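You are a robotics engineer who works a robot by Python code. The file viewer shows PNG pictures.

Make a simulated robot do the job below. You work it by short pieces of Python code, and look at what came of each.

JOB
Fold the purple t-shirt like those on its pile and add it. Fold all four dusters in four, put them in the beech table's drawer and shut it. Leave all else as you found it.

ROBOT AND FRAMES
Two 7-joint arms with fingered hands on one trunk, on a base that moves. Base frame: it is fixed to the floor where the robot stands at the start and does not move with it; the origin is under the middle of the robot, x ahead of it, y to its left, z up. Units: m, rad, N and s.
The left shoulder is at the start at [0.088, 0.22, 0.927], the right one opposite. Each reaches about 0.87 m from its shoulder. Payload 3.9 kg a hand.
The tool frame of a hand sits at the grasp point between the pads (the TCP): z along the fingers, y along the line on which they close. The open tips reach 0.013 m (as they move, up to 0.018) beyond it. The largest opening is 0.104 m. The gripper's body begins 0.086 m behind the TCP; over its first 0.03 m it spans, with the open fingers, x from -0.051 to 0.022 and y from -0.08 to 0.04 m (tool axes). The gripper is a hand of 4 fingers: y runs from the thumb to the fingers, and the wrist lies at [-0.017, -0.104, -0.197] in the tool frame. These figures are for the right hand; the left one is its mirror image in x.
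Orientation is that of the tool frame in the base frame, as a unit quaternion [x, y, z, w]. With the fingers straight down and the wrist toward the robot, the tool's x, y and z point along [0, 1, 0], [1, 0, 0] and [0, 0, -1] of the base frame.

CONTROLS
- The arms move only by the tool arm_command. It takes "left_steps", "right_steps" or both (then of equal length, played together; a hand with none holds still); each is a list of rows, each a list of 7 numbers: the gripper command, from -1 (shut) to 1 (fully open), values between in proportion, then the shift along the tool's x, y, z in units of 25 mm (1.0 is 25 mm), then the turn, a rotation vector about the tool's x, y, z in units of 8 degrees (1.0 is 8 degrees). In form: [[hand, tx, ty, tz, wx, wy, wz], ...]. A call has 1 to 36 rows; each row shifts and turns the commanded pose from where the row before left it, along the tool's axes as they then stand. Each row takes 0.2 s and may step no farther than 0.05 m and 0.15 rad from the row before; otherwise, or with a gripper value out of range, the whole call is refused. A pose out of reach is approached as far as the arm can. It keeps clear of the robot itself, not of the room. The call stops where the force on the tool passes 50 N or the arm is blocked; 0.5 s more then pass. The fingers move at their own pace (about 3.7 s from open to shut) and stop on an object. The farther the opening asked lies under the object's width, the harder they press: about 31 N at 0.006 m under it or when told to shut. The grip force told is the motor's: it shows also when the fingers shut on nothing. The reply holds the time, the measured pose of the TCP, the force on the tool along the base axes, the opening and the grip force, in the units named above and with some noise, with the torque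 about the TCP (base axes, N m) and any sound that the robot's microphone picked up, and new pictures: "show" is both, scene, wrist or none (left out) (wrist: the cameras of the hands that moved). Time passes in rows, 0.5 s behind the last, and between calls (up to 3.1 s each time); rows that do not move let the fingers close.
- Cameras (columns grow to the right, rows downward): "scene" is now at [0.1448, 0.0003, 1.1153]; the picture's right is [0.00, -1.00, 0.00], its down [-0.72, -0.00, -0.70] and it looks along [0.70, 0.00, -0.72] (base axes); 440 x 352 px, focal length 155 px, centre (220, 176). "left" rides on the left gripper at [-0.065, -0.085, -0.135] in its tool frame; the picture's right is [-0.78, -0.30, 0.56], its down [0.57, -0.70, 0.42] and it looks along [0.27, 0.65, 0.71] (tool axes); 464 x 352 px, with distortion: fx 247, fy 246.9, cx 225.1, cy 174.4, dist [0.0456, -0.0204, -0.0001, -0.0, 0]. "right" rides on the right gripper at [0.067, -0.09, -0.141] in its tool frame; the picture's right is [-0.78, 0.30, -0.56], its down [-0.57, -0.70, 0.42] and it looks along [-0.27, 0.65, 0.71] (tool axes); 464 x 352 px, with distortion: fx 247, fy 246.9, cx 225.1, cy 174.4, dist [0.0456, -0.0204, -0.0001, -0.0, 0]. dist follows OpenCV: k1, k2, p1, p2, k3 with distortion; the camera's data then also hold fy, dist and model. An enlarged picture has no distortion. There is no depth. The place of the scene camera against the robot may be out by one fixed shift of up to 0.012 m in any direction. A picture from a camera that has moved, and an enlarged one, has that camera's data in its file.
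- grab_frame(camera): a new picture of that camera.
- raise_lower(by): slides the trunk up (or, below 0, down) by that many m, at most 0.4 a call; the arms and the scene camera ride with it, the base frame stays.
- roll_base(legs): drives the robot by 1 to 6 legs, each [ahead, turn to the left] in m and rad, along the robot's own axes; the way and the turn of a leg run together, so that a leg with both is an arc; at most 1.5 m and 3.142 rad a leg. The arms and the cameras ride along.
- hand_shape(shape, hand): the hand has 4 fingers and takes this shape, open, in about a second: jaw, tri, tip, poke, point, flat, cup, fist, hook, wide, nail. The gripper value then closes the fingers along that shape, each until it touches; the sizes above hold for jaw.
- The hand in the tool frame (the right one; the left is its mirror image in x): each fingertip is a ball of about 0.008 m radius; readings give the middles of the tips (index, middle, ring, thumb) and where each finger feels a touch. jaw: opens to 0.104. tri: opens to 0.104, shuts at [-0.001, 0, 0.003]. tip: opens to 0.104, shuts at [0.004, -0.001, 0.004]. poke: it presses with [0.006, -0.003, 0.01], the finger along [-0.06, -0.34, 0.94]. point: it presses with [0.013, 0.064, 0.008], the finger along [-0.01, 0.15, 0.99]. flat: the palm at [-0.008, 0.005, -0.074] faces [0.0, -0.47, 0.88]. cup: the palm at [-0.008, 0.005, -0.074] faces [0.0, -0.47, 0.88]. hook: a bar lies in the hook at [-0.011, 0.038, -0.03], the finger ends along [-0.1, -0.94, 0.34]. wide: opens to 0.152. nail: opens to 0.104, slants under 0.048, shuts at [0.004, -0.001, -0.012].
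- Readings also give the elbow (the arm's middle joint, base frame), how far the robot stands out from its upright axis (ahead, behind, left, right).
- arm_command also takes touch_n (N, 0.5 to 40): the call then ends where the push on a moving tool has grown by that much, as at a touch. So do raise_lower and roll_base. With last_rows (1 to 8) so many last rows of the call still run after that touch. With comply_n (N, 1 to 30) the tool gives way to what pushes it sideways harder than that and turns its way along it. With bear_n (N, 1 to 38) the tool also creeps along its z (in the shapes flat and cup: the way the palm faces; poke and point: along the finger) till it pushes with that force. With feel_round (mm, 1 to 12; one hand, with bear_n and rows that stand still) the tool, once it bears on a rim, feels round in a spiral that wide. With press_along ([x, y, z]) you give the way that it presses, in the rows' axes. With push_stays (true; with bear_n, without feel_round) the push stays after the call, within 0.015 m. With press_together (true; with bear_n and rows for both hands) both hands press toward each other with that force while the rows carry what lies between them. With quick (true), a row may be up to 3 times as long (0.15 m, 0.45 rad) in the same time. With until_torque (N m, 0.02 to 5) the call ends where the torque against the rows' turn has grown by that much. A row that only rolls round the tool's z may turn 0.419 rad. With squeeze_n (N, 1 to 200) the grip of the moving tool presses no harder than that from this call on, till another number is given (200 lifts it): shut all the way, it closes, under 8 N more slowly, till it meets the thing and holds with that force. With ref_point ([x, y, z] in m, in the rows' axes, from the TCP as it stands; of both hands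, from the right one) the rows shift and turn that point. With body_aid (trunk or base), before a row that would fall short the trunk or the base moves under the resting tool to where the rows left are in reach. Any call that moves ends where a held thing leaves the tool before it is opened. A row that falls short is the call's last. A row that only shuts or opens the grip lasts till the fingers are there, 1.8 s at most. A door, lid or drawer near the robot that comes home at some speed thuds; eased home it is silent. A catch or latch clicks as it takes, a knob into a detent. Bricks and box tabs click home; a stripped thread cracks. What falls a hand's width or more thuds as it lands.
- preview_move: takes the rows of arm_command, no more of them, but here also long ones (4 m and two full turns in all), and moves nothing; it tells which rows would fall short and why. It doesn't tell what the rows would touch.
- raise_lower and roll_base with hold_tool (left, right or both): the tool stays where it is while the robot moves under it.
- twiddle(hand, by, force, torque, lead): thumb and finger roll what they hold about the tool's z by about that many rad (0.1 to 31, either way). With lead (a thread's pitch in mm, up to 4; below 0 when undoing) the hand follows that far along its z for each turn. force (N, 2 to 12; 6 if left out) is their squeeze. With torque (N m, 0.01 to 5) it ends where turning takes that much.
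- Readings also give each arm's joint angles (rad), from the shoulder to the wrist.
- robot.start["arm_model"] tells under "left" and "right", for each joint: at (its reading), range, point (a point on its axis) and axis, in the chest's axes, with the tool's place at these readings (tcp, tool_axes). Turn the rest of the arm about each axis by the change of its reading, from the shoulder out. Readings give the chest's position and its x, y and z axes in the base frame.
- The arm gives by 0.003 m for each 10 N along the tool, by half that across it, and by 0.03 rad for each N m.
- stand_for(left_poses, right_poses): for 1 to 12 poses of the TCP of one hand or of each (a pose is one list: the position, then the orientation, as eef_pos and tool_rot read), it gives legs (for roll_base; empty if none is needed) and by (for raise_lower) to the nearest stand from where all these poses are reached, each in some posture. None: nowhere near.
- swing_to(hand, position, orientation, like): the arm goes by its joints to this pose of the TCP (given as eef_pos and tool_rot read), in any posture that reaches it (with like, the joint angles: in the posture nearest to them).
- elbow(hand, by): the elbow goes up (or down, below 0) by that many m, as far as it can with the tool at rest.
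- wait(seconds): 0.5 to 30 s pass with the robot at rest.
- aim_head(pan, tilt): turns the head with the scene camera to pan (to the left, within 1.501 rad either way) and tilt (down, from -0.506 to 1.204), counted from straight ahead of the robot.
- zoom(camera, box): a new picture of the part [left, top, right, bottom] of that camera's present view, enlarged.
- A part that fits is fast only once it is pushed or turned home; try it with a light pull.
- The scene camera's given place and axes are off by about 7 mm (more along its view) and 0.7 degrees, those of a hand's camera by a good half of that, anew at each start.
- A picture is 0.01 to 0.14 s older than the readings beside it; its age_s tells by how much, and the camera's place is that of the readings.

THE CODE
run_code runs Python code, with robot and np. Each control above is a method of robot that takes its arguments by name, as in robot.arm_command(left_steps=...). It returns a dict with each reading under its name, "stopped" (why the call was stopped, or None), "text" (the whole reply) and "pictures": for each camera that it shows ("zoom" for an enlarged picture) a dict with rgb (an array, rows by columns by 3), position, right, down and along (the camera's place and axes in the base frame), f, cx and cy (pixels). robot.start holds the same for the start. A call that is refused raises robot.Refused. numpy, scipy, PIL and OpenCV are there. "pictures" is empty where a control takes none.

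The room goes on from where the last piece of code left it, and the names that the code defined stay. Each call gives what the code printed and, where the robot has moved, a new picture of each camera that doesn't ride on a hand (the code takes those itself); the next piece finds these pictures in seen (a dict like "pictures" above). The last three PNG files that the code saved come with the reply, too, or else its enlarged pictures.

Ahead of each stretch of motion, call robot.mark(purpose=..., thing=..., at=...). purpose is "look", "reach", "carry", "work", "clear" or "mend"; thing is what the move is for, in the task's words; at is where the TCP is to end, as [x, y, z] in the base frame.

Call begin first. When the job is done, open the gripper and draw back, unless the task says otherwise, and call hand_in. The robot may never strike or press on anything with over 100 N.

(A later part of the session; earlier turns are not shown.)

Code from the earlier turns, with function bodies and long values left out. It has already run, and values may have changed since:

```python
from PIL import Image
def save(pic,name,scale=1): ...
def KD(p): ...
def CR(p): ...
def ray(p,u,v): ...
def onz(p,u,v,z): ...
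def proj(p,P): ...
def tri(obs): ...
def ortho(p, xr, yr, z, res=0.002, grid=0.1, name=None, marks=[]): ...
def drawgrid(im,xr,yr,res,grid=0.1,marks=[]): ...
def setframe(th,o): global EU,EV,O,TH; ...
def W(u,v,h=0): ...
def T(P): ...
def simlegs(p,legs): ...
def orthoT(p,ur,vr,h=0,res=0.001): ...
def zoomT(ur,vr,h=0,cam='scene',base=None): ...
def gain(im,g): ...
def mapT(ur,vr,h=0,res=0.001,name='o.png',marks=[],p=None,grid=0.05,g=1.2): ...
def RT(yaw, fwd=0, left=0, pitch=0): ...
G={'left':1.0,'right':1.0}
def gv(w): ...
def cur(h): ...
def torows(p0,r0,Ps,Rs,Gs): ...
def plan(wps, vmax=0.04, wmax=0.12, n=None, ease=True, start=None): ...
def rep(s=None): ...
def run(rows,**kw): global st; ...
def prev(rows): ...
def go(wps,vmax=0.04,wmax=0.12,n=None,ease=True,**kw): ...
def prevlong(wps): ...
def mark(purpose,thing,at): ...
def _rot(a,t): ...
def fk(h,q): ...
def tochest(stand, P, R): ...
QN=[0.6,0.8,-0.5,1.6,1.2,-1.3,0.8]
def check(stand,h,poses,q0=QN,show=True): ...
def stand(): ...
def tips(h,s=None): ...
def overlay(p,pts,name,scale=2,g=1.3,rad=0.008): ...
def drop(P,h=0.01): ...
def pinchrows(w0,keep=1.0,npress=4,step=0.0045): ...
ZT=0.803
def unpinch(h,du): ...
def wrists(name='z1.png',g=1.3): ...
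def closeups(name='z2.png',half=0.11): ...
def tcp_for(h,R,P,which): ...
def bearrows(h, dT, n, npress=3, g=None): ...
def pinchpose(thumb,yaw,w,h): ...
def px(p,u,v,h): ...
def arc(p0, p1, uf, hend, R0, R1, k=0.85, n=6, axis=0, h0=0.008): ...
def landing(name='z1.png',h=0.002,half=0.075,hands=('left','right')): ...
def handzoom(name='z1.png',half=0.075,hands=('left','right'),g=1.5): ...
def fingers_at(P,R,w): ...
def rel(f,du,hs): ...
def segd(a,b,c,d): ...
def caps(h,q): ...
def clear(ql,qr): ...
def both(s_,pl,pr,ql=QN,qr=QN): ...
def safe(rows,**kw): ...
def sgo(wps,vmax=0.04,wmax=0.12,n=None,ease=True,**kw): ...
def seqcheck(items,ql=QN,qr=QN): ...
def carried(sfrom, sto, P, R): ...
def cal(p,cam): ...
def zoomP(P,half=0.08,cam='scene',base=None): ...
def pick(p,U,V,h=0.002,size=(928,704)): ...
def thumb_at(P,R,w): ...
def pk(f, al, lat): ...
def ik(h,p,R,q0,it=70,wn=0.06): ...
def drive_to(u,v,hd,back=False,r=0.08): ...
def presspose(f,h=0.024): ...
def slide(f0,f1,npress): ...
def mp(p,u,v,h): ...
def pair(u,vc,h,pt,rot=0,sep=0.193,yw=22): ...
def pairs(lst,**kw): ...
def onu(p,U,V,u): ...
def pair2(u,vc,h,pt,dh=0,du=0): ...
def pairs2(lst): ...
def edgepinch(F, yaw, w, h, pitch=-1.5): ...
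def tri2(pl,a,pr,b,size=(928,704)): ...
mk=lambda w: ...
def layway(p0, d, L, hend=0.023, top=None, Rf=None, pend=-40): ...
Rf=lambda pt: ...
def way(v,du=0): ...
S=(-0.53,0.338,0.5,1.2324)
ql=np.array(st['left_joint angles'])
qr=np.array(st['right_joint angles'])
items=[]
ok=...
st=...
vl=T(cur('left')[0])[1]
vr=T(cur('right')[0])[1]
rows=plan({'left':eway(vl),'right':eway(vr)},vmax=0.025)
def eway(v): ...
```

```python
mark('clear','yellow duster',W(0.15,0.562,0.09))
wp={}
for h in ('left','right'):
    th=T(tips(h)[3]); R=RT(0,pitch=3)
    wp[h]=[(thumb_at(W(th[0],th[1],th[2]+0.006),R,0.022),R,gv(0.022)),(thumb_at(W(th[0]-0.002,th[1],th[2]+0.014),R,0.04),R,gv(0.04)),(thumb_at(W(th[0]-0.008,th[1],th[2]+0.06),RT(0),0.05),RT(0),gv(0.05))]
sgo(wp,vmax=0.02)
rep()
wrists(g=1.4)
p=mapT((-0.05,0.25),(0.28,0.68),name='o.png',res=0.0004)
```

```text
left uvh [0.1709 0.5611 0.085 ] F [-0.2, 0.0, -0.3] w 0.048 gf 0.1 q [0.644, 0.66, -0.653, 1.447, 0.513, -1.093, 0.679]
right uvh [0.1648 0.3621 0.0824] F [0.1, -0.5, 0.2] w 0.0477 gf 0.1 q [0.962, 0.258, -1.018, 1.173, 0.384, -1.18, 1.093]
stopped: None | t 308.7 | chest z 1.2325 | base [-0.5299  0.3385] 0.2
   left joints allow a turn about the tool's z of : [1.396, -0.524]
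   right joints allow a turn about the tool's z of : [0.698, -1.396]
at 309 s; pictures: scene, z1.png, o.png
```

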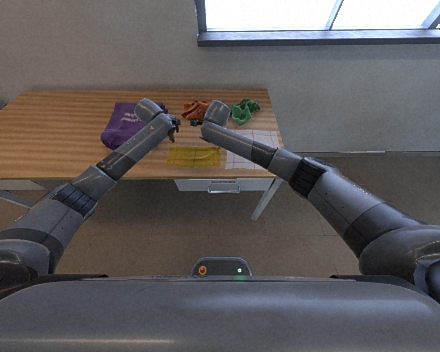

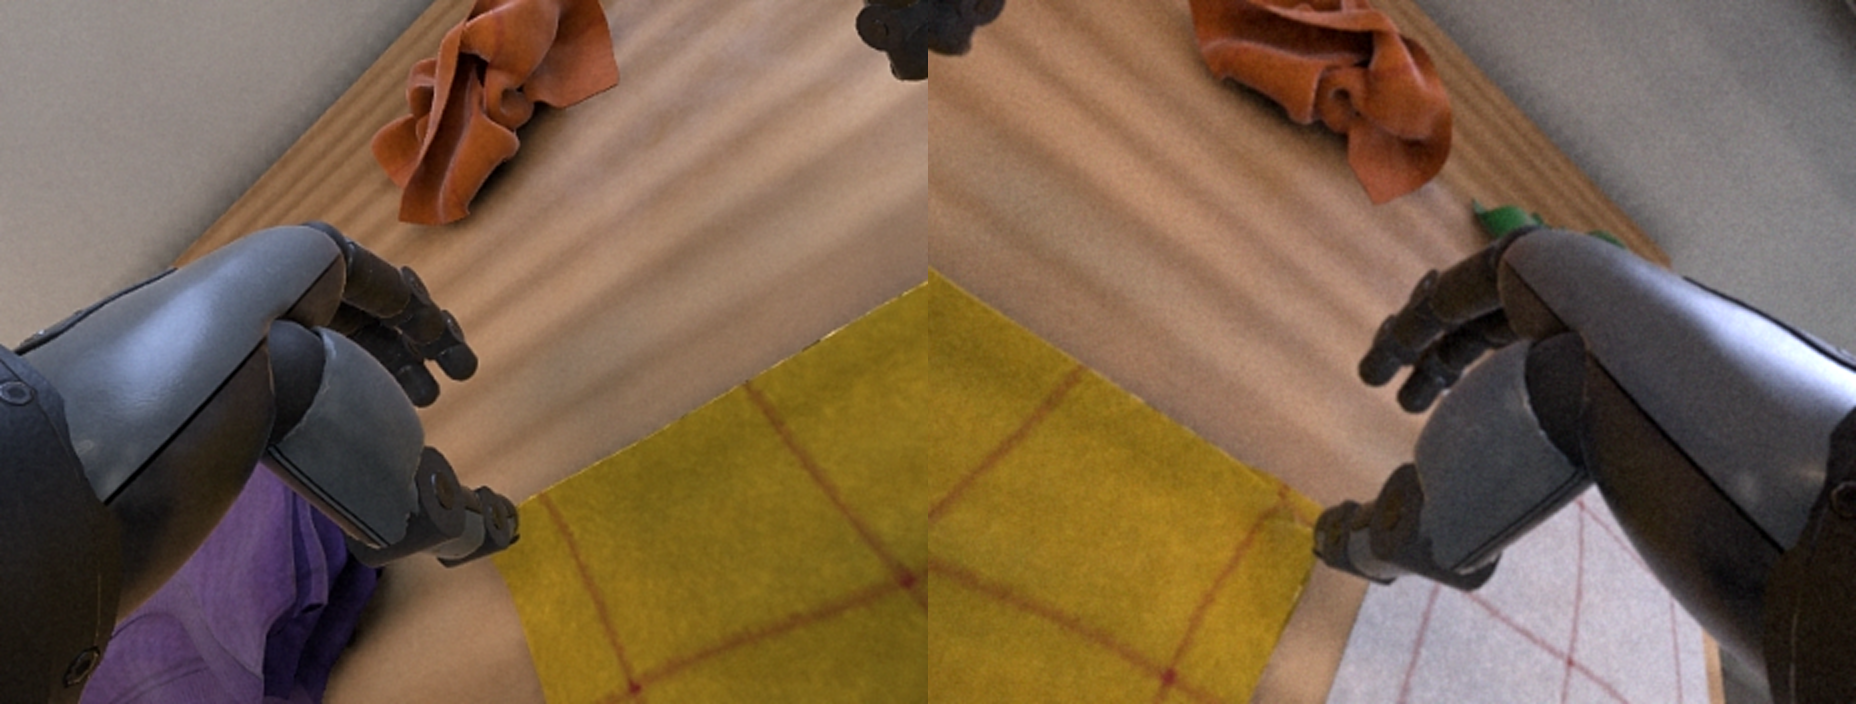

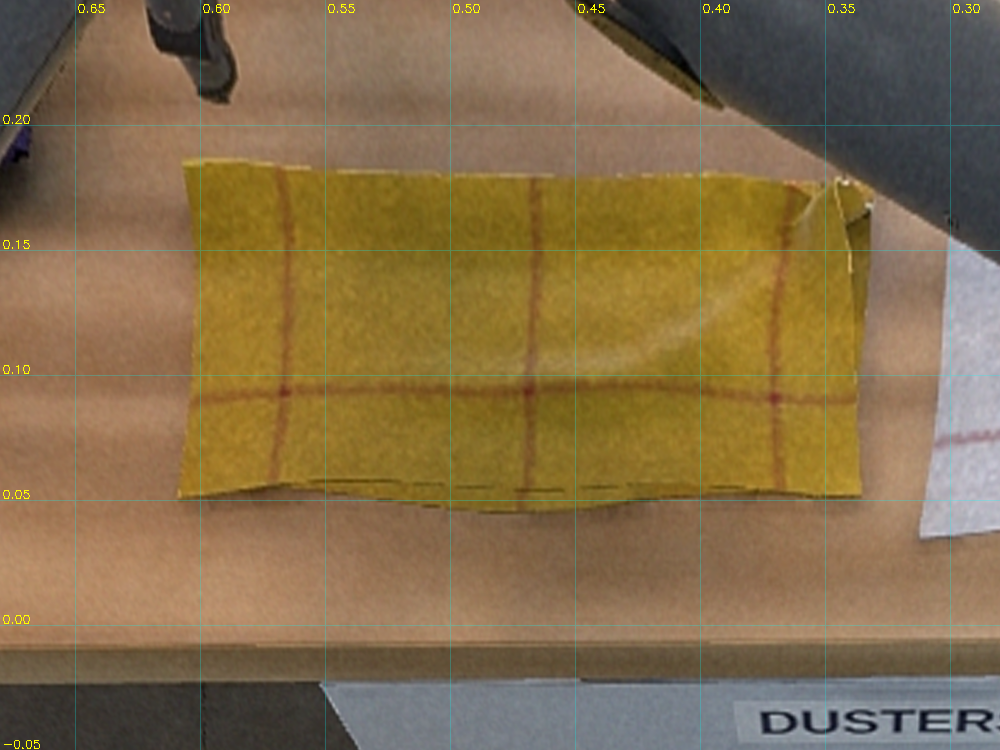

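```python
wt=0.085
Pt=W(0.097,0.471,0.022); Rt=RT(-85,pitch=-1.5)
mark('reach','yellow duster',Pt)
rows=plan({'left':[(W(0.125,0.51,0.085),RT(-50,pitch=-1),gv(0.07)),(W(0.099,0.474,0.05),RT(-82,pitch=-1.5),gv(wt)),(Pt,Rt,gv(wt))],
           'right':[(W(0.13,0.27,0.11),RT(0,pitch=-5),gv(0.06)),(W(0.10,0.19,0.12),RT(0,pitch=-10),gv(0.07)),(W(0.09,0.17,0.12),RT(0,pitch=-12),gv(0.07))]},vmax=0.035)
safe(rows)
rep()
print([T(x) for x in tips('left')])
ps=landing('z1.png',half=0.12,hands=('left',))
```

```text
left uvh [0.0976 0.4699 0.022 ] F [0.1, 0.1, -0.1] w 0.0861 gf 0.1 q [0.78, 0.602, -0.716, 1.19, 1.527, -1.187, -1.11]
right uvh [0.0894 0.1707 0.1191] F [0.2, -0.3, 0.2] w 0.071 gf 0.1 q [0.487, 0.881, -0.833, 1.941, 0.185, -1.094, 1.136]
stopped: None | t 312.1 | chest z 1.2329 | base [-0.5299  0.3385] 0.2
   left joints allow a turn about the tool's z of : [0.524, -3.491]
   right joints allow a turn about the tool's z of : [1.92, -4.014]
[array([0.0912, 0.4187, 0.0194]), array([0.1127, 0.4211, 0.02  ]), array([0.1357, 0.423 , 0.0223]), array([0.0928, 0.5204, 0.0175])]
at 312 s; pictures: scene, z1.png
```

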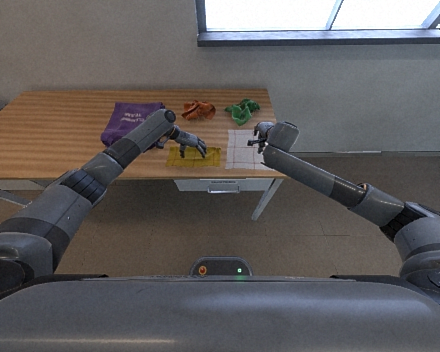

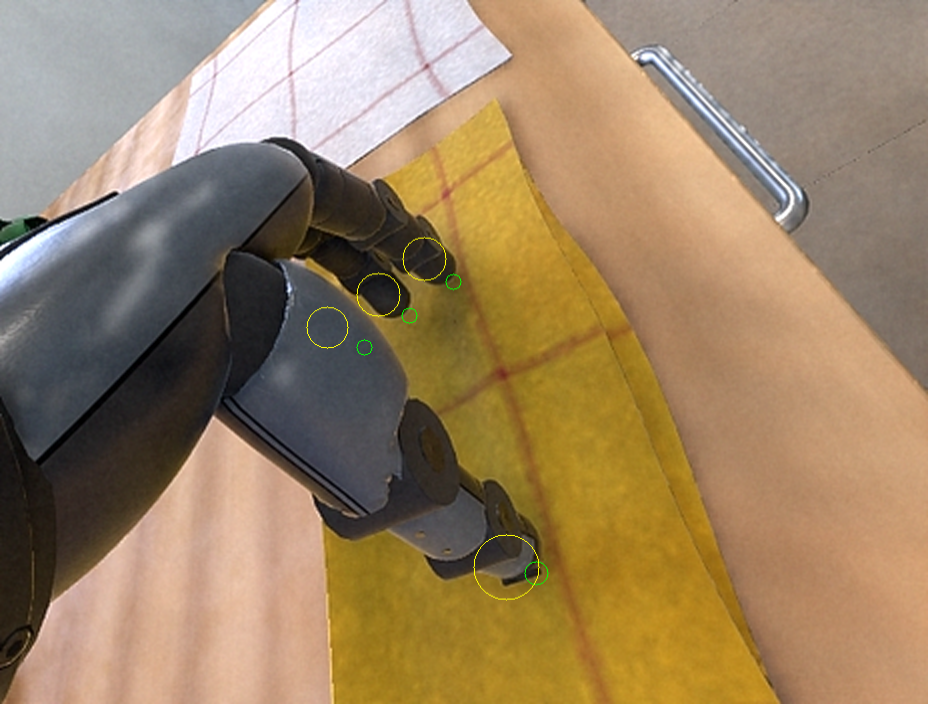

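```python
p0=T(cur('left')[0])
Pe=W(0.083,0.535,p0[2])
mark('work','yellow duster',W(0.083,0.535,0.016))
rows=plan({'left':[(W(0.095,0.485,p0[2]),RT(-45,pitch=-1.5),None),(Pe,RT(5,pitch=-1.5),None)]},vmax=0.012,wmax=0.11)
rows={'left':[[G['left'],0,0,0,0,0,0]]*4+rows['left']}
print(len(rows['left']))
safe(rows,bear_n=4.5)
rep()
print([T(x) for x in tips('left')])
ps=landing('z1.png',half=0.14,hands=('left',))
p=mapT((-0.1,0.3),(0.28,0.72),name='o.png',res=0.0005)
```

```text
21
left uvh [0.0828 0.5339 0.0158] F [1.5, -0.5, 5.9] w 0.0774 gf 3.0 q [0.3, 0.511, -0.571, 1.66, 0.129, -1.133, 0.81]
right uvh [0.0894 0.1702 0.1196] F [0.1, -0.3, 0.1] w 0.071 gf 0.1 q [0.489, 0.881, -0.833, 1.941, 0.188, -1.096, 1.133]
stopped: None | t 316.8 | chest z 1.2329 | base [-0.5299  0.3385] 0.2
   left joints allow a turn about the tool's z of : [2.269, -2.269]
[array([0.1269, 0.5273, 0.0122]), array([0.1245, 0.549 , 0.0123]), array([0.1213, 0.5697, 0.0153]), array([0.0432, 0.5295, 0.0111])]
at 317 s; pictures: scene, z1.png, o.png
```

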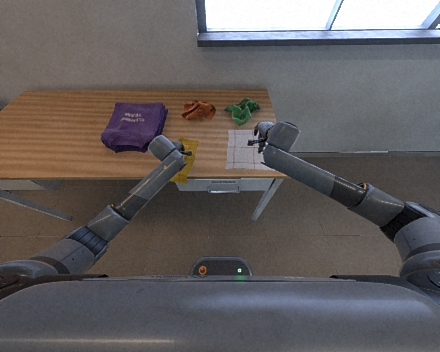

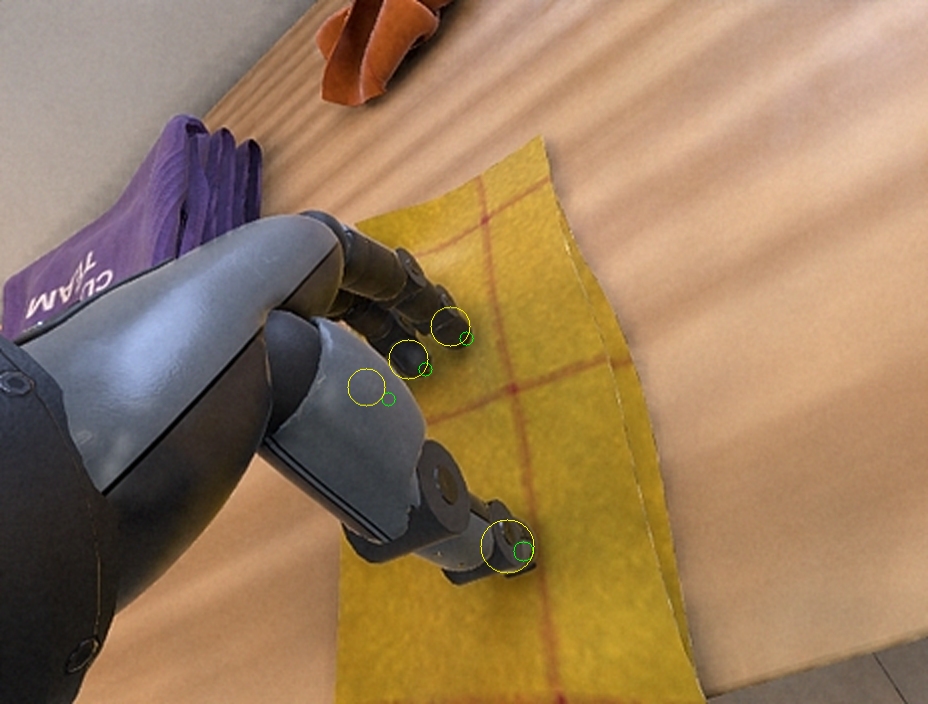

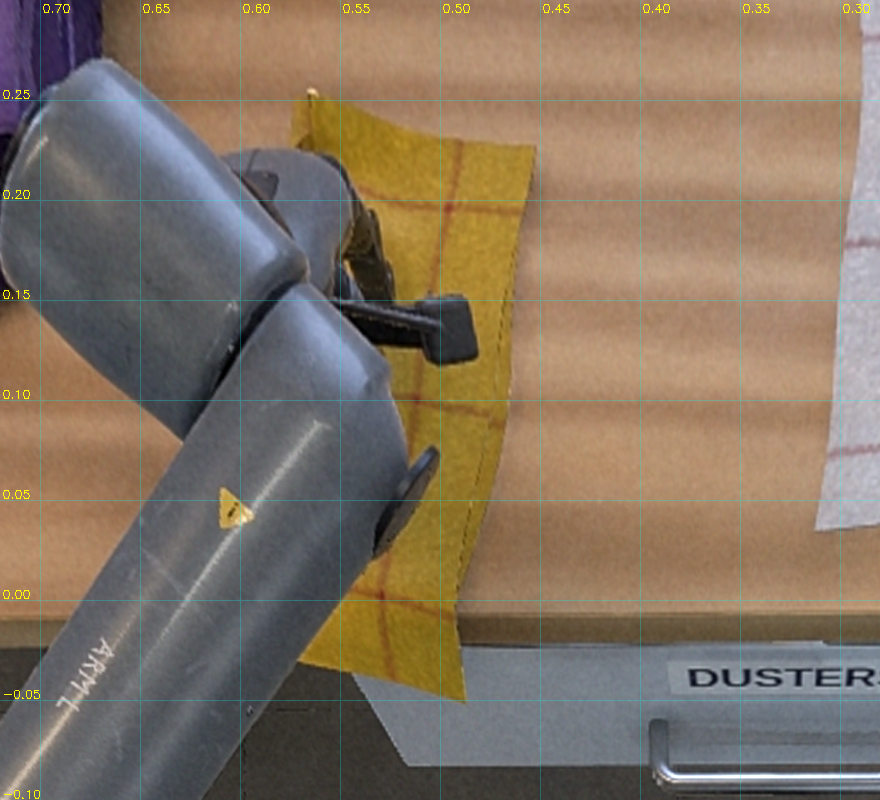

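```python
p0=T(cur('left')[0])
rows=plan({'left':[(W(0.072,0.536,p0[2]),RT(14,pitch=-1.5),None)]},n=4)
safe(rows,bear_n=4.5)
rep()
mark('reach','yellow duster',W(-0.002,0.535,0))
sgo({'left':[(W(0.07,0.536,0.045),RT(10,pitch=-4),gv(0.088)),(W(0.0,0.536,0.06),RT(0,pitch=-25),gv(0.095)),(W(-0.05,0.536,0.035),RT(-5,pitch=-45),gv(0.095))]},vmax=0.03)
rep()
print([T(x) for x in tips('left')])
ps=landing('z1.png',half=0.12,hands=('left',))
p=mapT((-0.1,0.3),(0.28,0.72),name='o.png',res=0.0005)
```

```text
left uvh [0.0726 0.5373 0.0149] F [1.6, 0.9, 6.0] w 0.0746 gf 0.6 q [0.265, 0.463, -0.564, 1.674, -0.003, -1.211, 0.951]
right uvh [0.0893 0.1707 0.1199] F [0.0, -0.3, 0.0] w 0.071 gf 0.0 q [0.489, 0.881, -0.833, 1.941, 0.188, -1.096, 1.133]
stopped: None | t 318.6 | chest z 1.2329 | base [-0.5299  0.3385] 0.2
   left joints allow a turn about the tool's z of : [2.793, -2.269]
left uvh [-0.0513  0.5357  0.0309] F [0.4, -0.7, 0.2] w 0.0931 gf 0.0 q [-0.372, 0.705, -0.482, 1.822, -1.733, -0.452, 2.278]
right uvh [0.0897 0.1706 0.1196] F [-0.1, 0.2, 0.5] w 0.071 gf 0.1 q [0.489, 0.881, -0.833, 1.939, 0.187, -1.096, 1.134]
stopped: None | t 322.1 | chest z 1.2334 | base [-0.5299  0.3385] 0.2
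   left joints allow a turn about the tool's z of : [2.443, -1.222]
[array([-0.0118,  0.5196,  0.0668]), array([-0.0086,  0.5431,  0.067 ]), array([-0.009 ,  0.5656,  0.0691]), array([-0.0885,  0.5392, -0.0107])]
at 322 s; pictures: scene, z1.png, o.png
```

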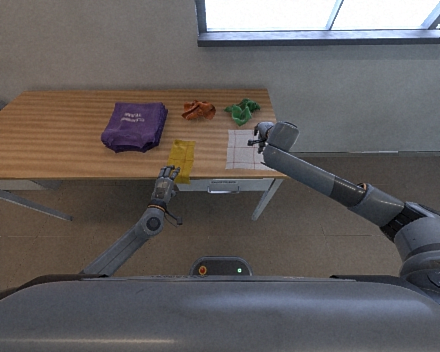

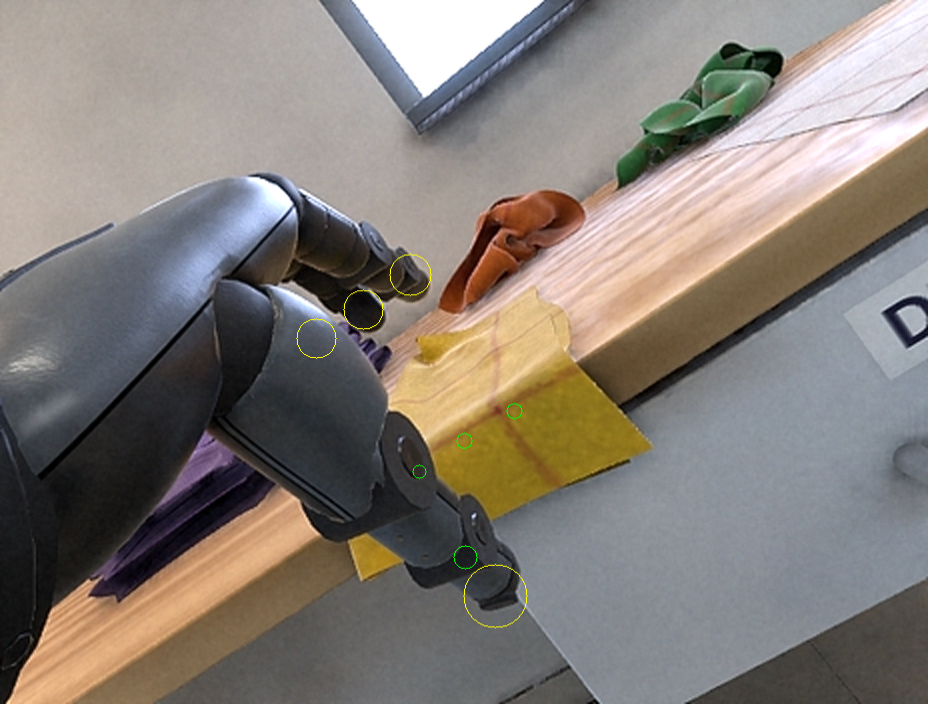

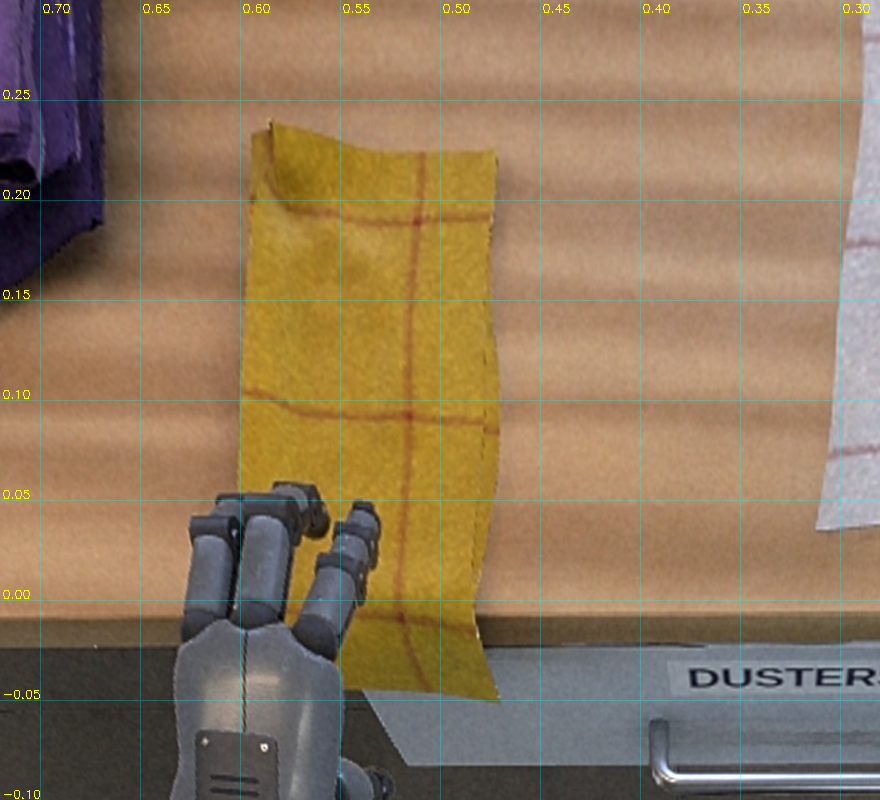

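```python
def egrip(E,yaw=0,pitch=-48,out=None,w=0.075):
    # E: (u,v) on the table's edge; out: outward normal of that edge
    out=np.array(out if out is not None else (-1,0),float); R=RT(yaw,pitch=pitch); res=[]
    for d,hh,ww in [(0.04,-0.045,w+0.004),(0.017,-0.043,w),(0.0155,-0.015,0.045),(0.0155,0.004,0.015),(0.016,0.008,0.0)]:
        q=np.array(E)+out*d; res.append((thumb_at(W(q[0],q[1],hh),R,max(ww,0.002)),R,gv(ww)))
    return res
eg=egrip((-0.010,0.532),yaw=-3)
for x in eg: print(T(x[0]))
sgo({'left':eg[:2]},vmax=0.02)
rep(); print([T(x) for x in tips('left')])
ps=landing('z1.png',half=0.09,hands=('left',))
```

```text
[-0.0197  0.5304 -0.0084]
[ 0.0019  0.5305 -0.0078]
[-0.0066  0.531   0.009 ]
[-0.0166  0.5315  0.0169]
[-0.0215  0.5318  0.016 ]
left uvh [ 0.0025  0.5309 -0.007 ] F [0.0, -0.5, 0.1] w 0.0758 gf 0.0 q [-0.164, 0.621, -0.564, 1.548, -1.833, -0.541, 2.416]
right uvh [0.0896 0.1706 0.1197] F [0.1, -0.2, 0.3] w 0.071 gf 0.0 q [0.489, 0.881, -0.833, 1.939, 0.187, -1.096, 1.134]
stopped: None | t 323.8 | chest z 1.2334 | base [-0.5299  0.3385] 0.2
   left joints allow a turn about the tool's z of : [2.618, -1.396]
[array([0.0347, 0.5177, 0.0234]), array([0.0372, 0.5392, 0.0245]), array([0.0359, 0.5631, 0.0266]), array([-0.0267,  0.5328, -0.043 ])]
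at 324 s; pictures: scene, z1.png
```

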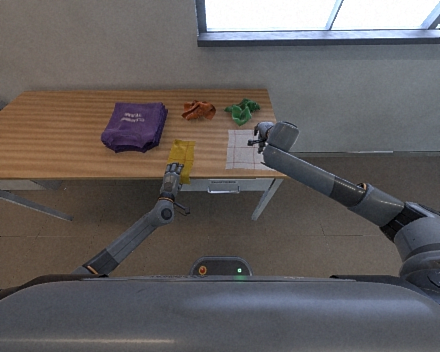

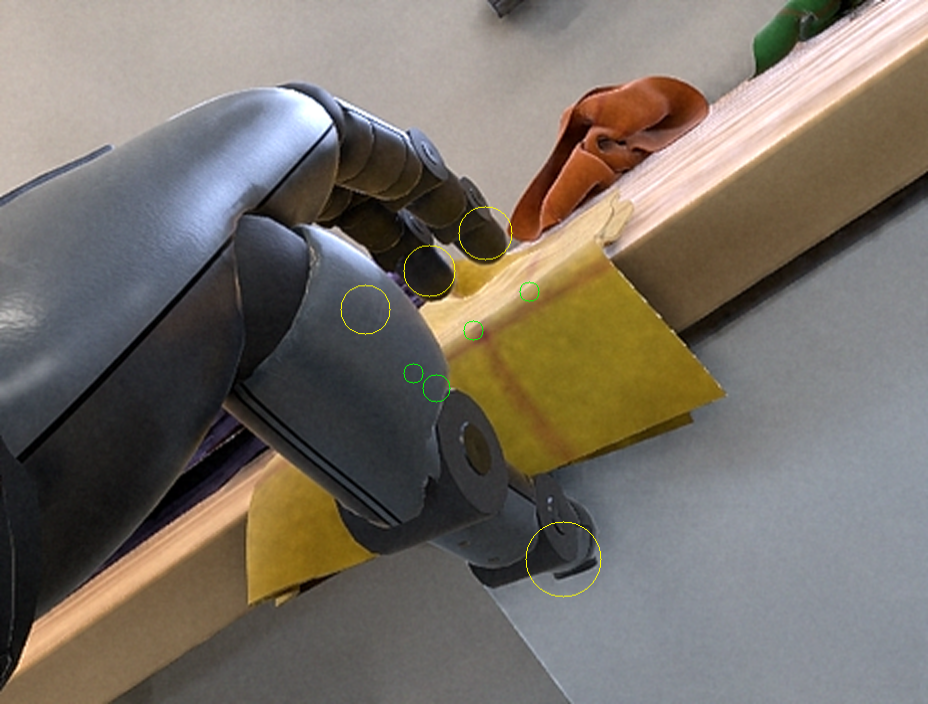

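```python
rows=plan({'left':eg[2:]},vmax=0.012,n=14,ease=False); rows['left']+=[[-1,0,0,0,0,0,0]]
safe(rows,squeeze_n=14)
rep(); print([T(x) for x in tips('left')])
ps=landing('z1.png',half=0.09,hands=('left',))
p=mapT((-0.1,0.3),(0.28,0.72),name='o.png',res=0.0005)
```

```text
left uvh [-0.0214  0.5324  0.0152] F [0.4, -0.6, 0.2] w 0.0054 gf 14.3 q [-0.257, 0.66, -0.536, 1.681, -1.789, -0.527, 2.353]
right uvh [0.0897 0.1706 0.1196] F [0.1, -0.3, 0.3] w 0.071 gf 0.2 q [0.489, 0.881, -0.833, 1.939, 0.187, -1.096, 1.134]
stopped: None | t 327.2 | chest z 1.2334 | base [-0.5299  0.3385] 0.2
   left joints allow a turn about the tool's z of : [2.443, -1.396]
[array([-0.0132,  0.5231,  0.0199]), array([-0.0137,  0.5431,  0.0196]), array([-0.0161,  0.5621,  0.0186]), array([-0.0245,  0.5312,  0.0095])]
at 327 s; pictures: scene, z1.png, o.png
```

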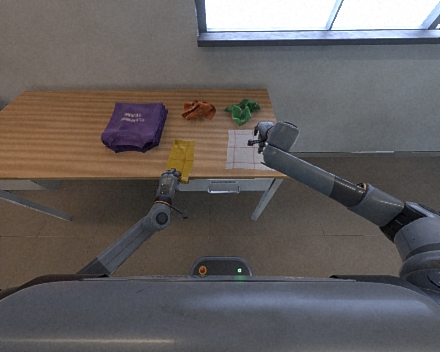

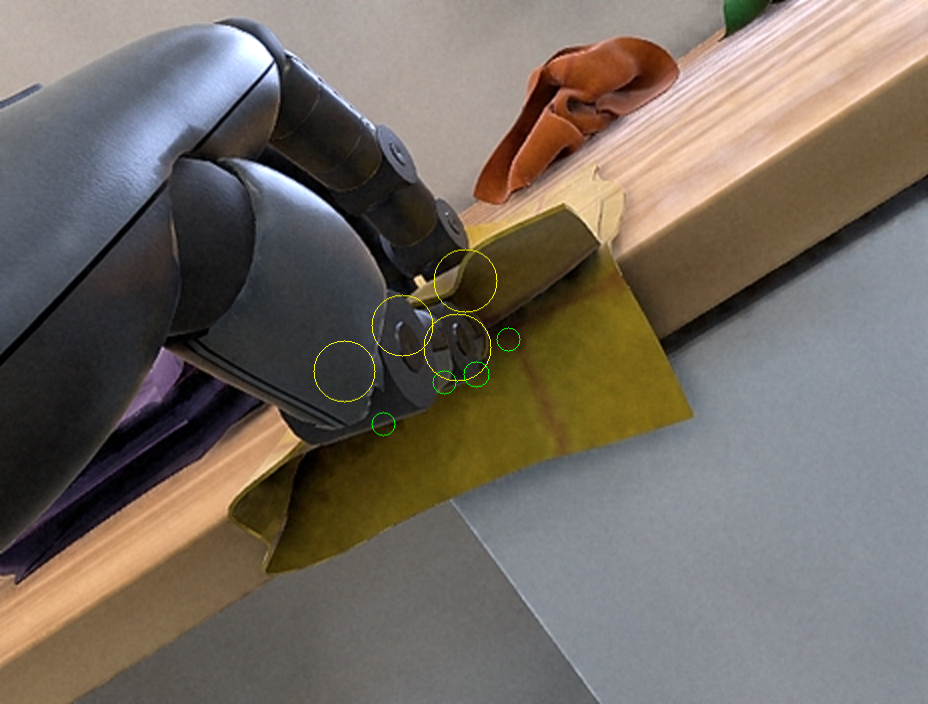

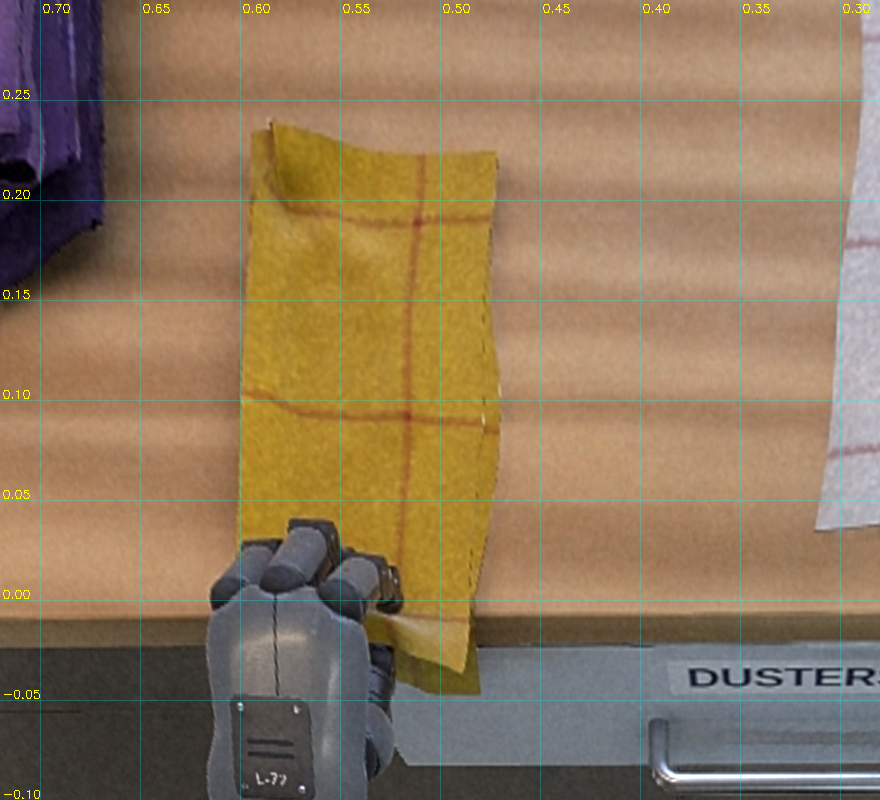

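```python
mark('mend','yellow duster',W(0.0,0.532,-0.03))
R=RT(-3,pitch=-48)
w=0.09
wps=[(thumb_at(W(-0.03,0.532,0.004),R,0.025),R,gv(0.025)),(thumb_at(W(-0.055,0.532,-0.012),R,0.06),R,gv(0.06)),(thumb_at(W(-0.055,0.532,-0.05),R,w),R,gv(w)),(fingers_at(W(0.026,0.532,0.0165),R,w),R,gv(w))]
for x in wps: print(T(x[0]))
sgo({'left':wps},vmax=0.015)
rep(); print([T(x) for x in tips('left')])
ps=landing('z1.png',half=0.09,hands=('left',))
```

```text
[-0.0178  0.5314  0.0206]
[-0.0311  0.5307  0.0176]
[-0.0211  0.5302 -0.0093]
[-0.0124  0.534  -0.0202]
left uvh [-0.0123  0.533  -0.0195] F [0.0, -0.9, 0.1] w 0.0915 gf 0.1 q [-0.182, 0.642, -0.585, 1.536, -1.881, -0.572, 2.485]
right uvh [0.0897 0.1706 0.1196] F [-0.2, -0.1, 0.3] w 0.071 gf 0.0 q [0.489, 0.881, -0.833, 1.939, 0.187, -1.096, 1.134]
stopped: None | t 331.4 | chest z 1.2335 | base [-0.5299  0.3385] 0.2
   left joints allow a turn about the tool's z of : [2.618, -1.396]
[array([0.0254, 0.5199, 0.0165]), array([0.0264, 0.5412, 0.0174]), array([0.0254, 0.565 , 0.0192]), array([-0.046 ,  0.536 , -0.0608])]
at 331 s; pictures: scene, z1.png
```

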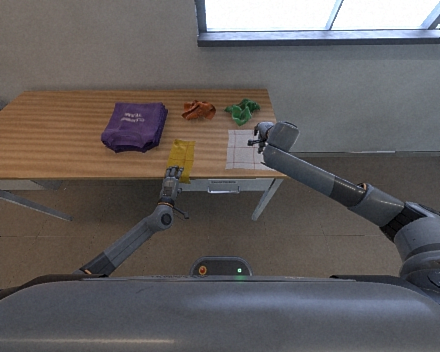

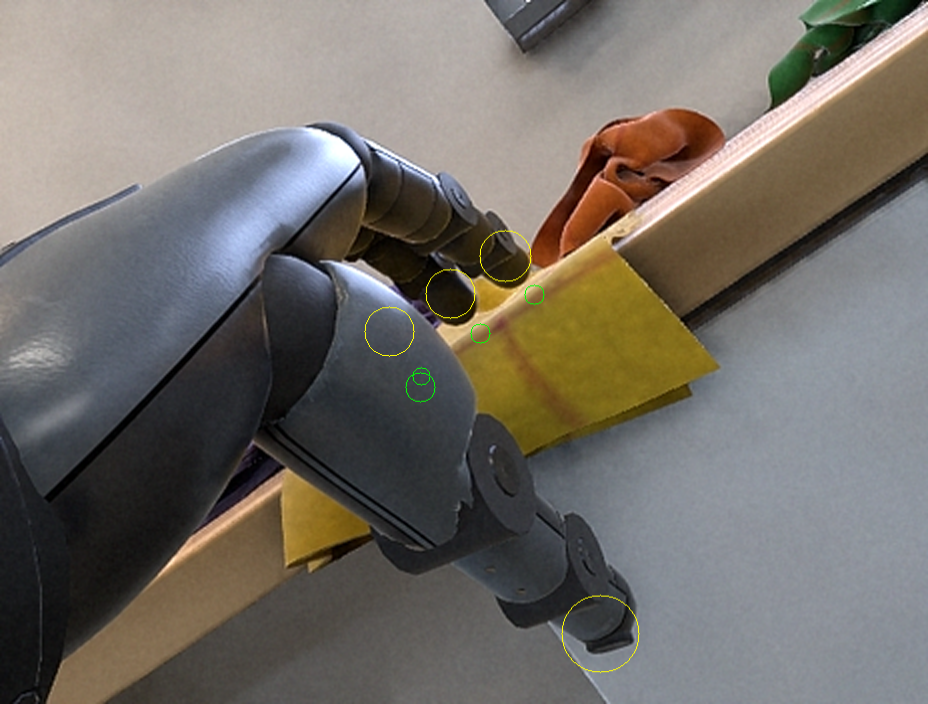

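```python
p=zoomP(W(-0.02,0.48,-0.01),0.06); im=overlay(p,[],None,scale=2,g=1.5); print(im.shape); Image.fromarray(im).save('z2.png')
q=ps['left']
print(T(q['position']))
for nm,x in [('top',(718,367)),('low',(691,390)),('mid end',(580,425))]:
    print(nm,[T(onu(q,x[0]*q['rgb'].shape[1]/928,x[1]*q['rgb'].shape[0]/704,u)) for u in (-0.02,-0.03,-0.04)])
for nm,x in [('slab top',(640,232)),('slab top2',(900,40)),('slab bottom',(700,305))]:
    print(nm,[T(onu(q,x[0]*q['rgb'].shape[1]/928,x[1]*q['rgb'].shape[0]/704,u)) for u in (-0.01,)])
```

```text
(704, 880, 3)
[-0.1739  0.4795  0.007 ]
top [array([-0.6042,  0.7612, -0.8373]), array([-0.6142,  0.7599, -0.8346]), array([-0.6241,  0.7586, -0.8319])]
low [array([-0.6049,  0.7691, -0.8384]), array([-0.6148,  0.7673, -0.8357]), array([-0.6247,  0.7655, -0.8329])]
mid end [array([-0.6072,  0.795 , -0.8314]), array([-0.617 ,  0.7915, -0.8291]), array([-0.6267,  0.788 , -0.8268])]
slab top [array([-0.594 ,  0.7586, -0.8027])]
slab top2 [array([-0.588 ,  0.6907, -0.8014])]
slab bottom [array([-0.5939,  0.7574, -0.8252])]
at 331 s; pictures: z2.png
```

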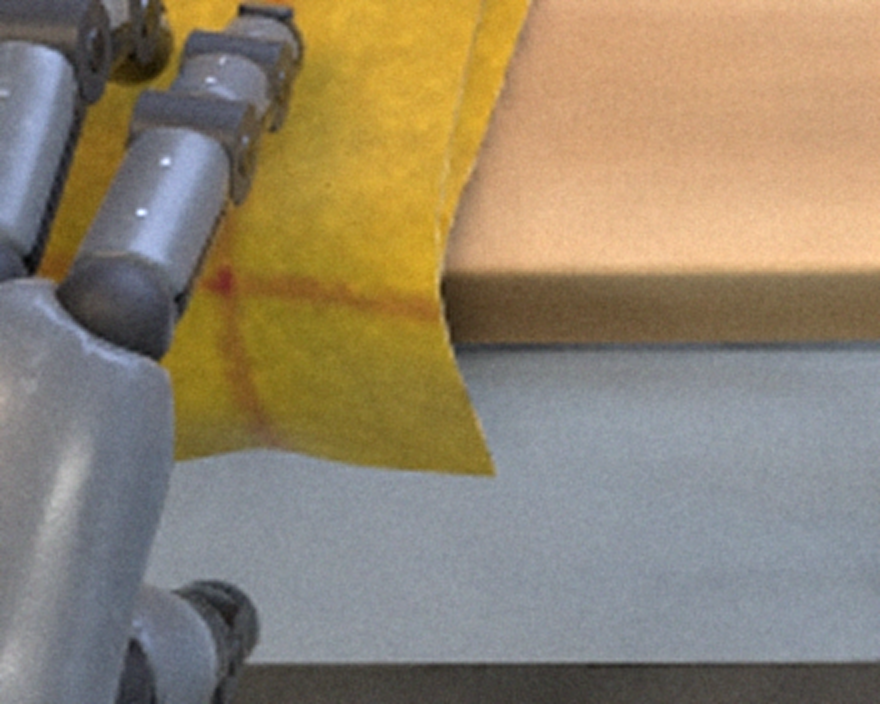

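```python
sc=lambda x:(q,x[0]*q['rgb'].shape[1]/928,x[1]*q['rgb'].shape[0]/704)
for nm,a,b in [('top',(718,367),(495,476)),('mid end',(580,425),(268,448)),('cross',(500,320),(226,282))]:
    X,e=tri([sc(a),(p,b[0]/2,b[1]/2)]); print(nm,T(X),e)
print('edge',T(onz(p,300,135,ZT)),'slab bottom',T(onz(p,300,171,ZT-0.024)))
print('thumb in scene',T(onz(p,228/2,615/2,ZT-0.0608)),T(tips('left')[3]))
```

```text
top [-0.0279  0.4818 -0.0332] [0.0043, 0.0043]
mid end [-0.0267  0.5173 -0.0269] [0.0012, 0.0012]
cross [-0.0114  0.5212  0.0025] [0.002, 0.002]
edge [-0.007   0.4564  0.    ] slab bottom [-0.0067  0.4598 -0.024 ]
thumb in scene [-0.0413  0.5281 -0.0608] [-0.046   0.536  -0.0608]
at 331 s; pictures: none, as the robot has not moved
```

```python
w=0.09; R=RT(-3,pitch=-48)
f0=T(tips('left')[:2].mean(0)); P0=cur('left')[0]
d=lambda du,dh: P0+(W(du,0,dh)-W(0,0,0))
go({'left':[(d(0,-0.0052),R,None)]},n=2); print(st['left_wrist_force'],[T(x) for x in tips('left')])
go({'left':[(d(0.014,-0.0052),R,None)]},n=4); print(st['left_wrist_force'],[T(x) for x in tips('left')])
R2=RT(-3,pitch=-54)
sgo({'left':[(d(0.013,0.008),R,gv(0.083)),(thumb_at(W(-0.023,0.532,-0.034),R2,0.062),R2,gv(0.062))]},vmax=0.012)
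rep(); print([T(x) for x in tips('left')])
ps=landing('z1.png',half=0.07,hands=('left',))
p=mapT((-0.1,0.3),(0.28,0.72),name='o.png',res=0.0005)
```

```text
[0.0, -0.8, 0.4] [array([0.0256, 0.5209, 0.0107]), array([0.0264, 0.5422, 0.0119]), array([0.0252, 0.566 , 0.014 ]), array([-0.0461,  0.5373, -0.0663])]
[0.0, -0.8, 0.1] [array([0.0393, 0.5199, 0.011 ]), array([0.0403, 0.5412, 0.0119]), array([0.0393, 0.565 , 0.0138]), array([-0.0322,  0.536 , -0.0661])]
left uvh [-0.0016  0.53   -0.001 ] F [0.0, -0.4, 0.1] w 0.0598 gf 0.1 q [-0.141, 0.649, -0.613, 1.511, -1.943, -0.67, 2.552]
right uvh [0.0897 0.1706 0.1196] F [-0.2, -0.1, 0.3] w 0.071 gf 0.0 q [0.489, 0.881, -0.833, 1.939, 0.187, -1.096, 1.134]
stopped: None | t 335.1 | chest z 1.2335 | base [-0.5299  0.3385] 0.2
   left joints allow a turn about the tool's z of : [2.618, -1.571]
[array([0.0222, 0.5186, 0.0259]), array([0.0256, 0.5399, 0.0289]), array([0.0213, 0.5622, 0.0267]), array([-0.0209,  0.531 , -0.0339])]
at 335 s; pictures: scene, z1.png, o.png
```

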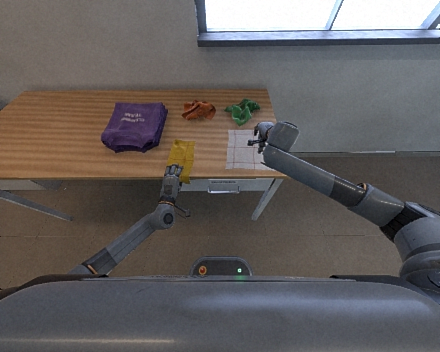

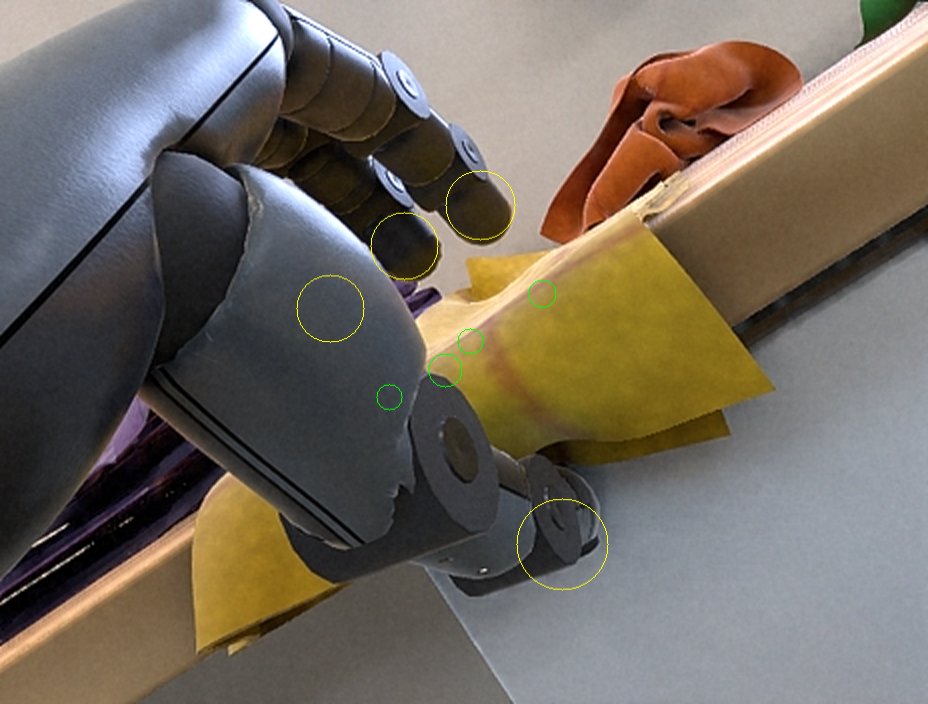

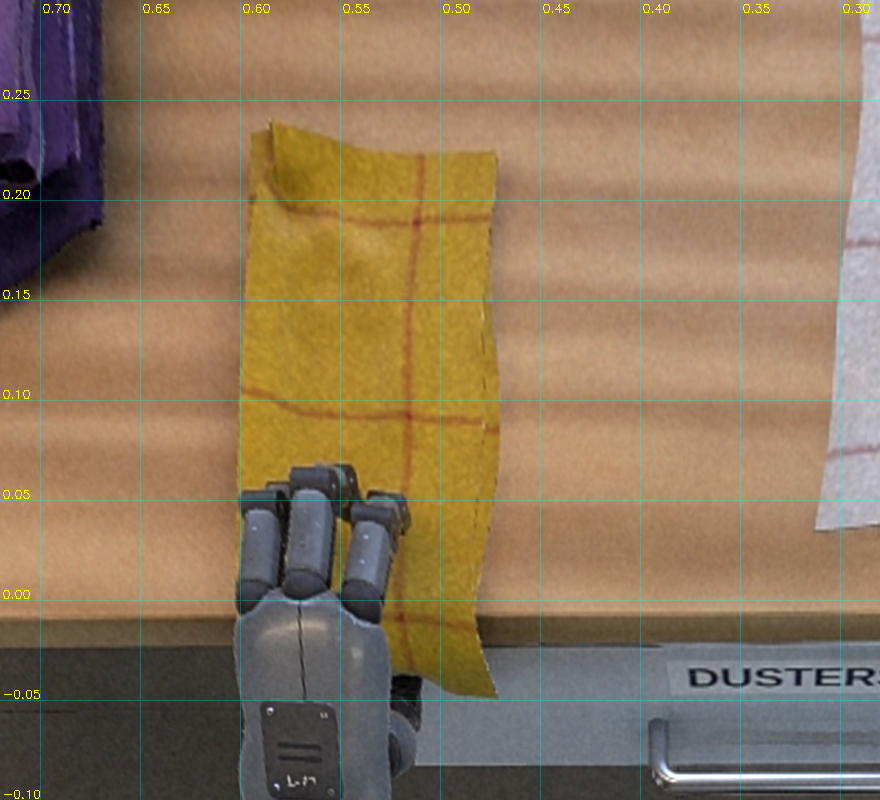

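```python
w=0.088; R=RT(-3,pitch=-48)
sgo({'left':[(thumb_at(W(-0.032,0.532,-0.05),RT(-3,pitch=-51),0.078),RT(-3,pitch=-51),gv(0.078)),(fingers_at(W(0.022,0.532,0.013),R,w),R,gv(w))]},vmax=0.012)
def downvec(h): return [float(x) for x in cur(h)[1].inv().apply([0,0,-1])]
rows={'left':bearrows('left',(0.0155,0),4,npress=4)}
run(rows,bear_n=3.5,press_along=downvec('left'))
rep(); print([T(x) for x in tips('left')])
ps=landing('z1.png',half=0.08,hands=('left',))
p=mapT((-0.1,0.3),(0.28,0.72),name='o.png',res=0.0005)
```

```text
left uvh [-0.0015  0.534  -0.0264] F [-1.1, -0.4, 3.8] w 0.0883 gf 0.0 q [-0.136, 0.637, -0.607, 1.482, -1.876, -0.586, 2.501]
right uvh [0.0892 0.1706 0.1199] F [-0.3, -0.2, 0.3] w 0.071 gf 0.0 q [0.489, 0.881, -0.833, 1.939, 0.187, -1.096, 1.134]
stopped: None | t 338.8 | chest z 1.2335 | base [-0.5299  0.3385] 0.2
   left joints allow a turn about the tool's z of : [2.618, -1.396]
[array([0.0352, 0.5206, 0.0104]), array([0.0367, 0.5424, 0.0097]), array([0.0355, 0.5657, 0.0107]), array([-0.0347,  0.5363, -0.0676])]
at 339 s; pictures: scene, z1.png, o.png
```

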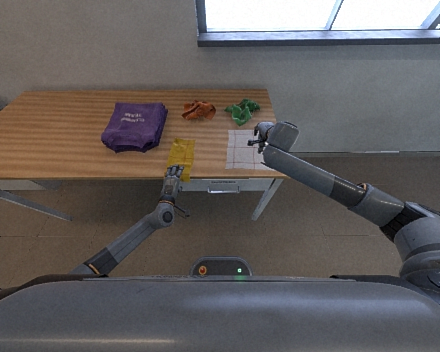

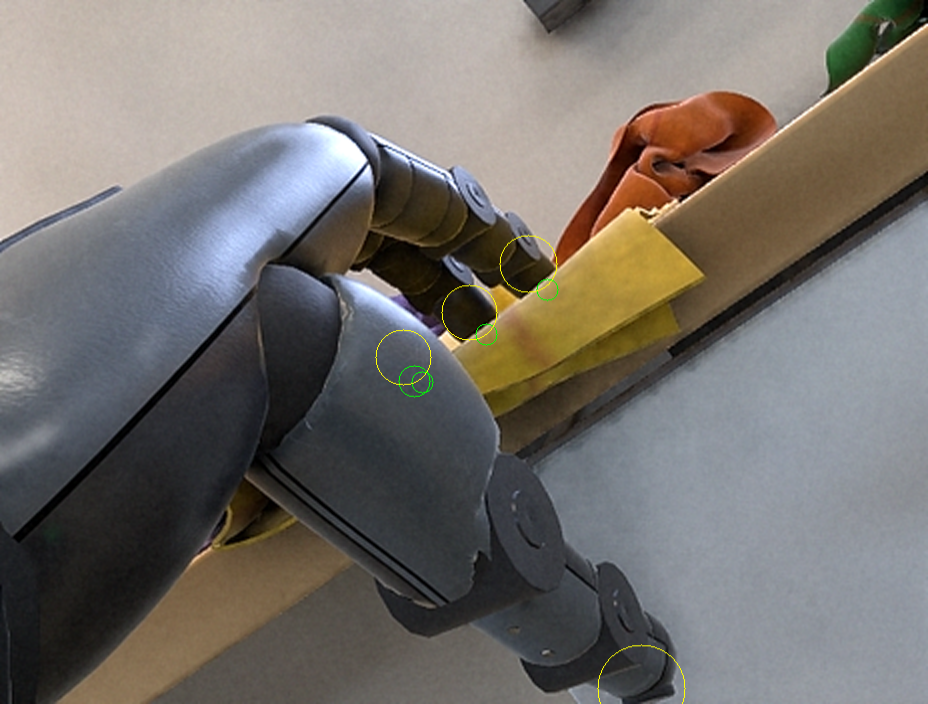

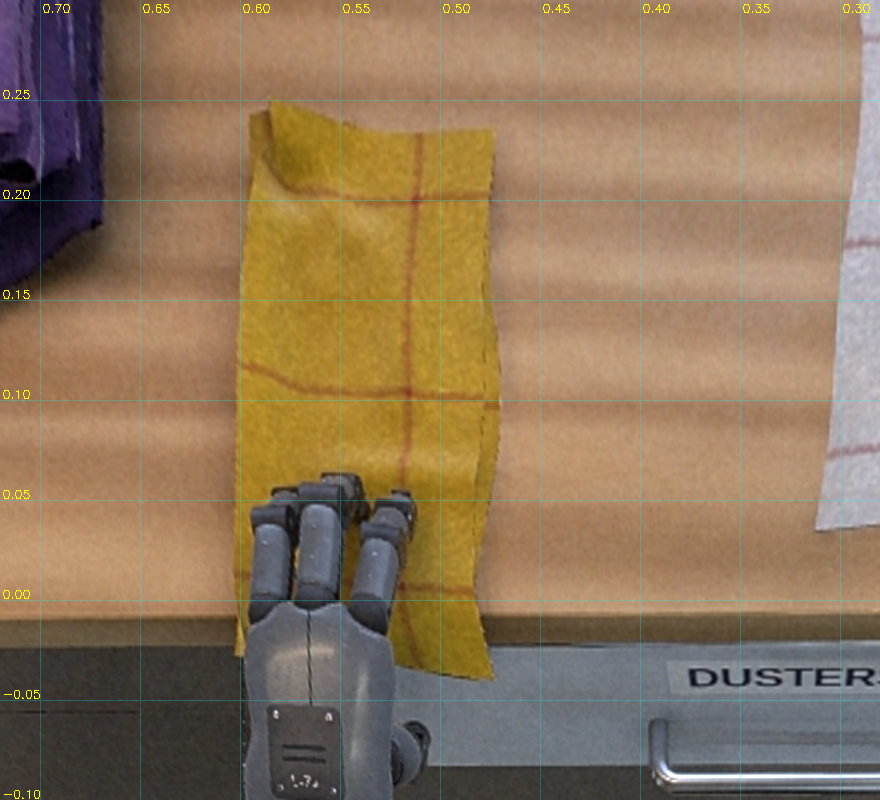

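```python
def scoop(E,yaw=0,out=(-1,0),pitch=-52):
    out=np.array(out,float); res=[]
    for d,hh,ww,dp in [(0.012,-0.030,0.06,-2),(0.0115,-0.005,0.032,0),(0.0095,0.005,0.016,2),(0.004,0.0095,0.0,4)]:
        R=RT(yaw,pitch=pitch+dp); q=np.array(E)+out*d; res.append((thumb_at(W(q[0],q[1],hh),R,max(ww,0.002)),R,gv(ww)))
    return res
mark('reach','yellow duster',W(-0.009,0.532,0.017))
P0=cur('left')[0]
sc_=scoop((-0.0105,0.532),yaw=-2)
rows=plan({'left':[(P0+np.array([0,0,0.01]),None,gv(0.082))]+sc_},n=18,ease=False); rows['left']+=[[-1,0,0,0,0,0,0]]
safe(rows,squeeze_n=14)
rep(); print([T(x) for x in tips('left')])
ps=landing('z1.png',half=0.08,hands=('left',))
p=mapT((-0.1,0.3),(0.28,0.72),name='o.png',res=0.0005)
```

```text
left uvh [-0.0106  0.5321  0.0166] F [-4.0, -0.7, 0.8] w 0.0118 gf 5.2 q [-0.232, 0.632, -0.532, 1.662, -1.744, -0.522, 2.302]
right uvh [0.0889 0.1707 0.1202] F [-0.6, -0.2, 0.2] w 0.071 gf 0.1 q [0.489, 0.881, -0.833, 1.939, 0.187, -1.096, 1.134]
stopped: None | t 342.8 | chest z 1.2335 | base [-0.5299  0.3385] 0.2
   left_touch : [None, None, None, [0.0048, -0.012, 0.0111]]
   left joints allow a turn about the tool's z of : [2.443, -1.396]
[array([-0.0023,  0.5236,  0.0209]), array([-0.    ,  0.543 ,  0.0233]), array([-0.0044,  0.5618,  0.0228]), array([-0.0169,  0.5323,  0.0079])]
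at 343 s; pictures: scene, z1.png, o.png
```

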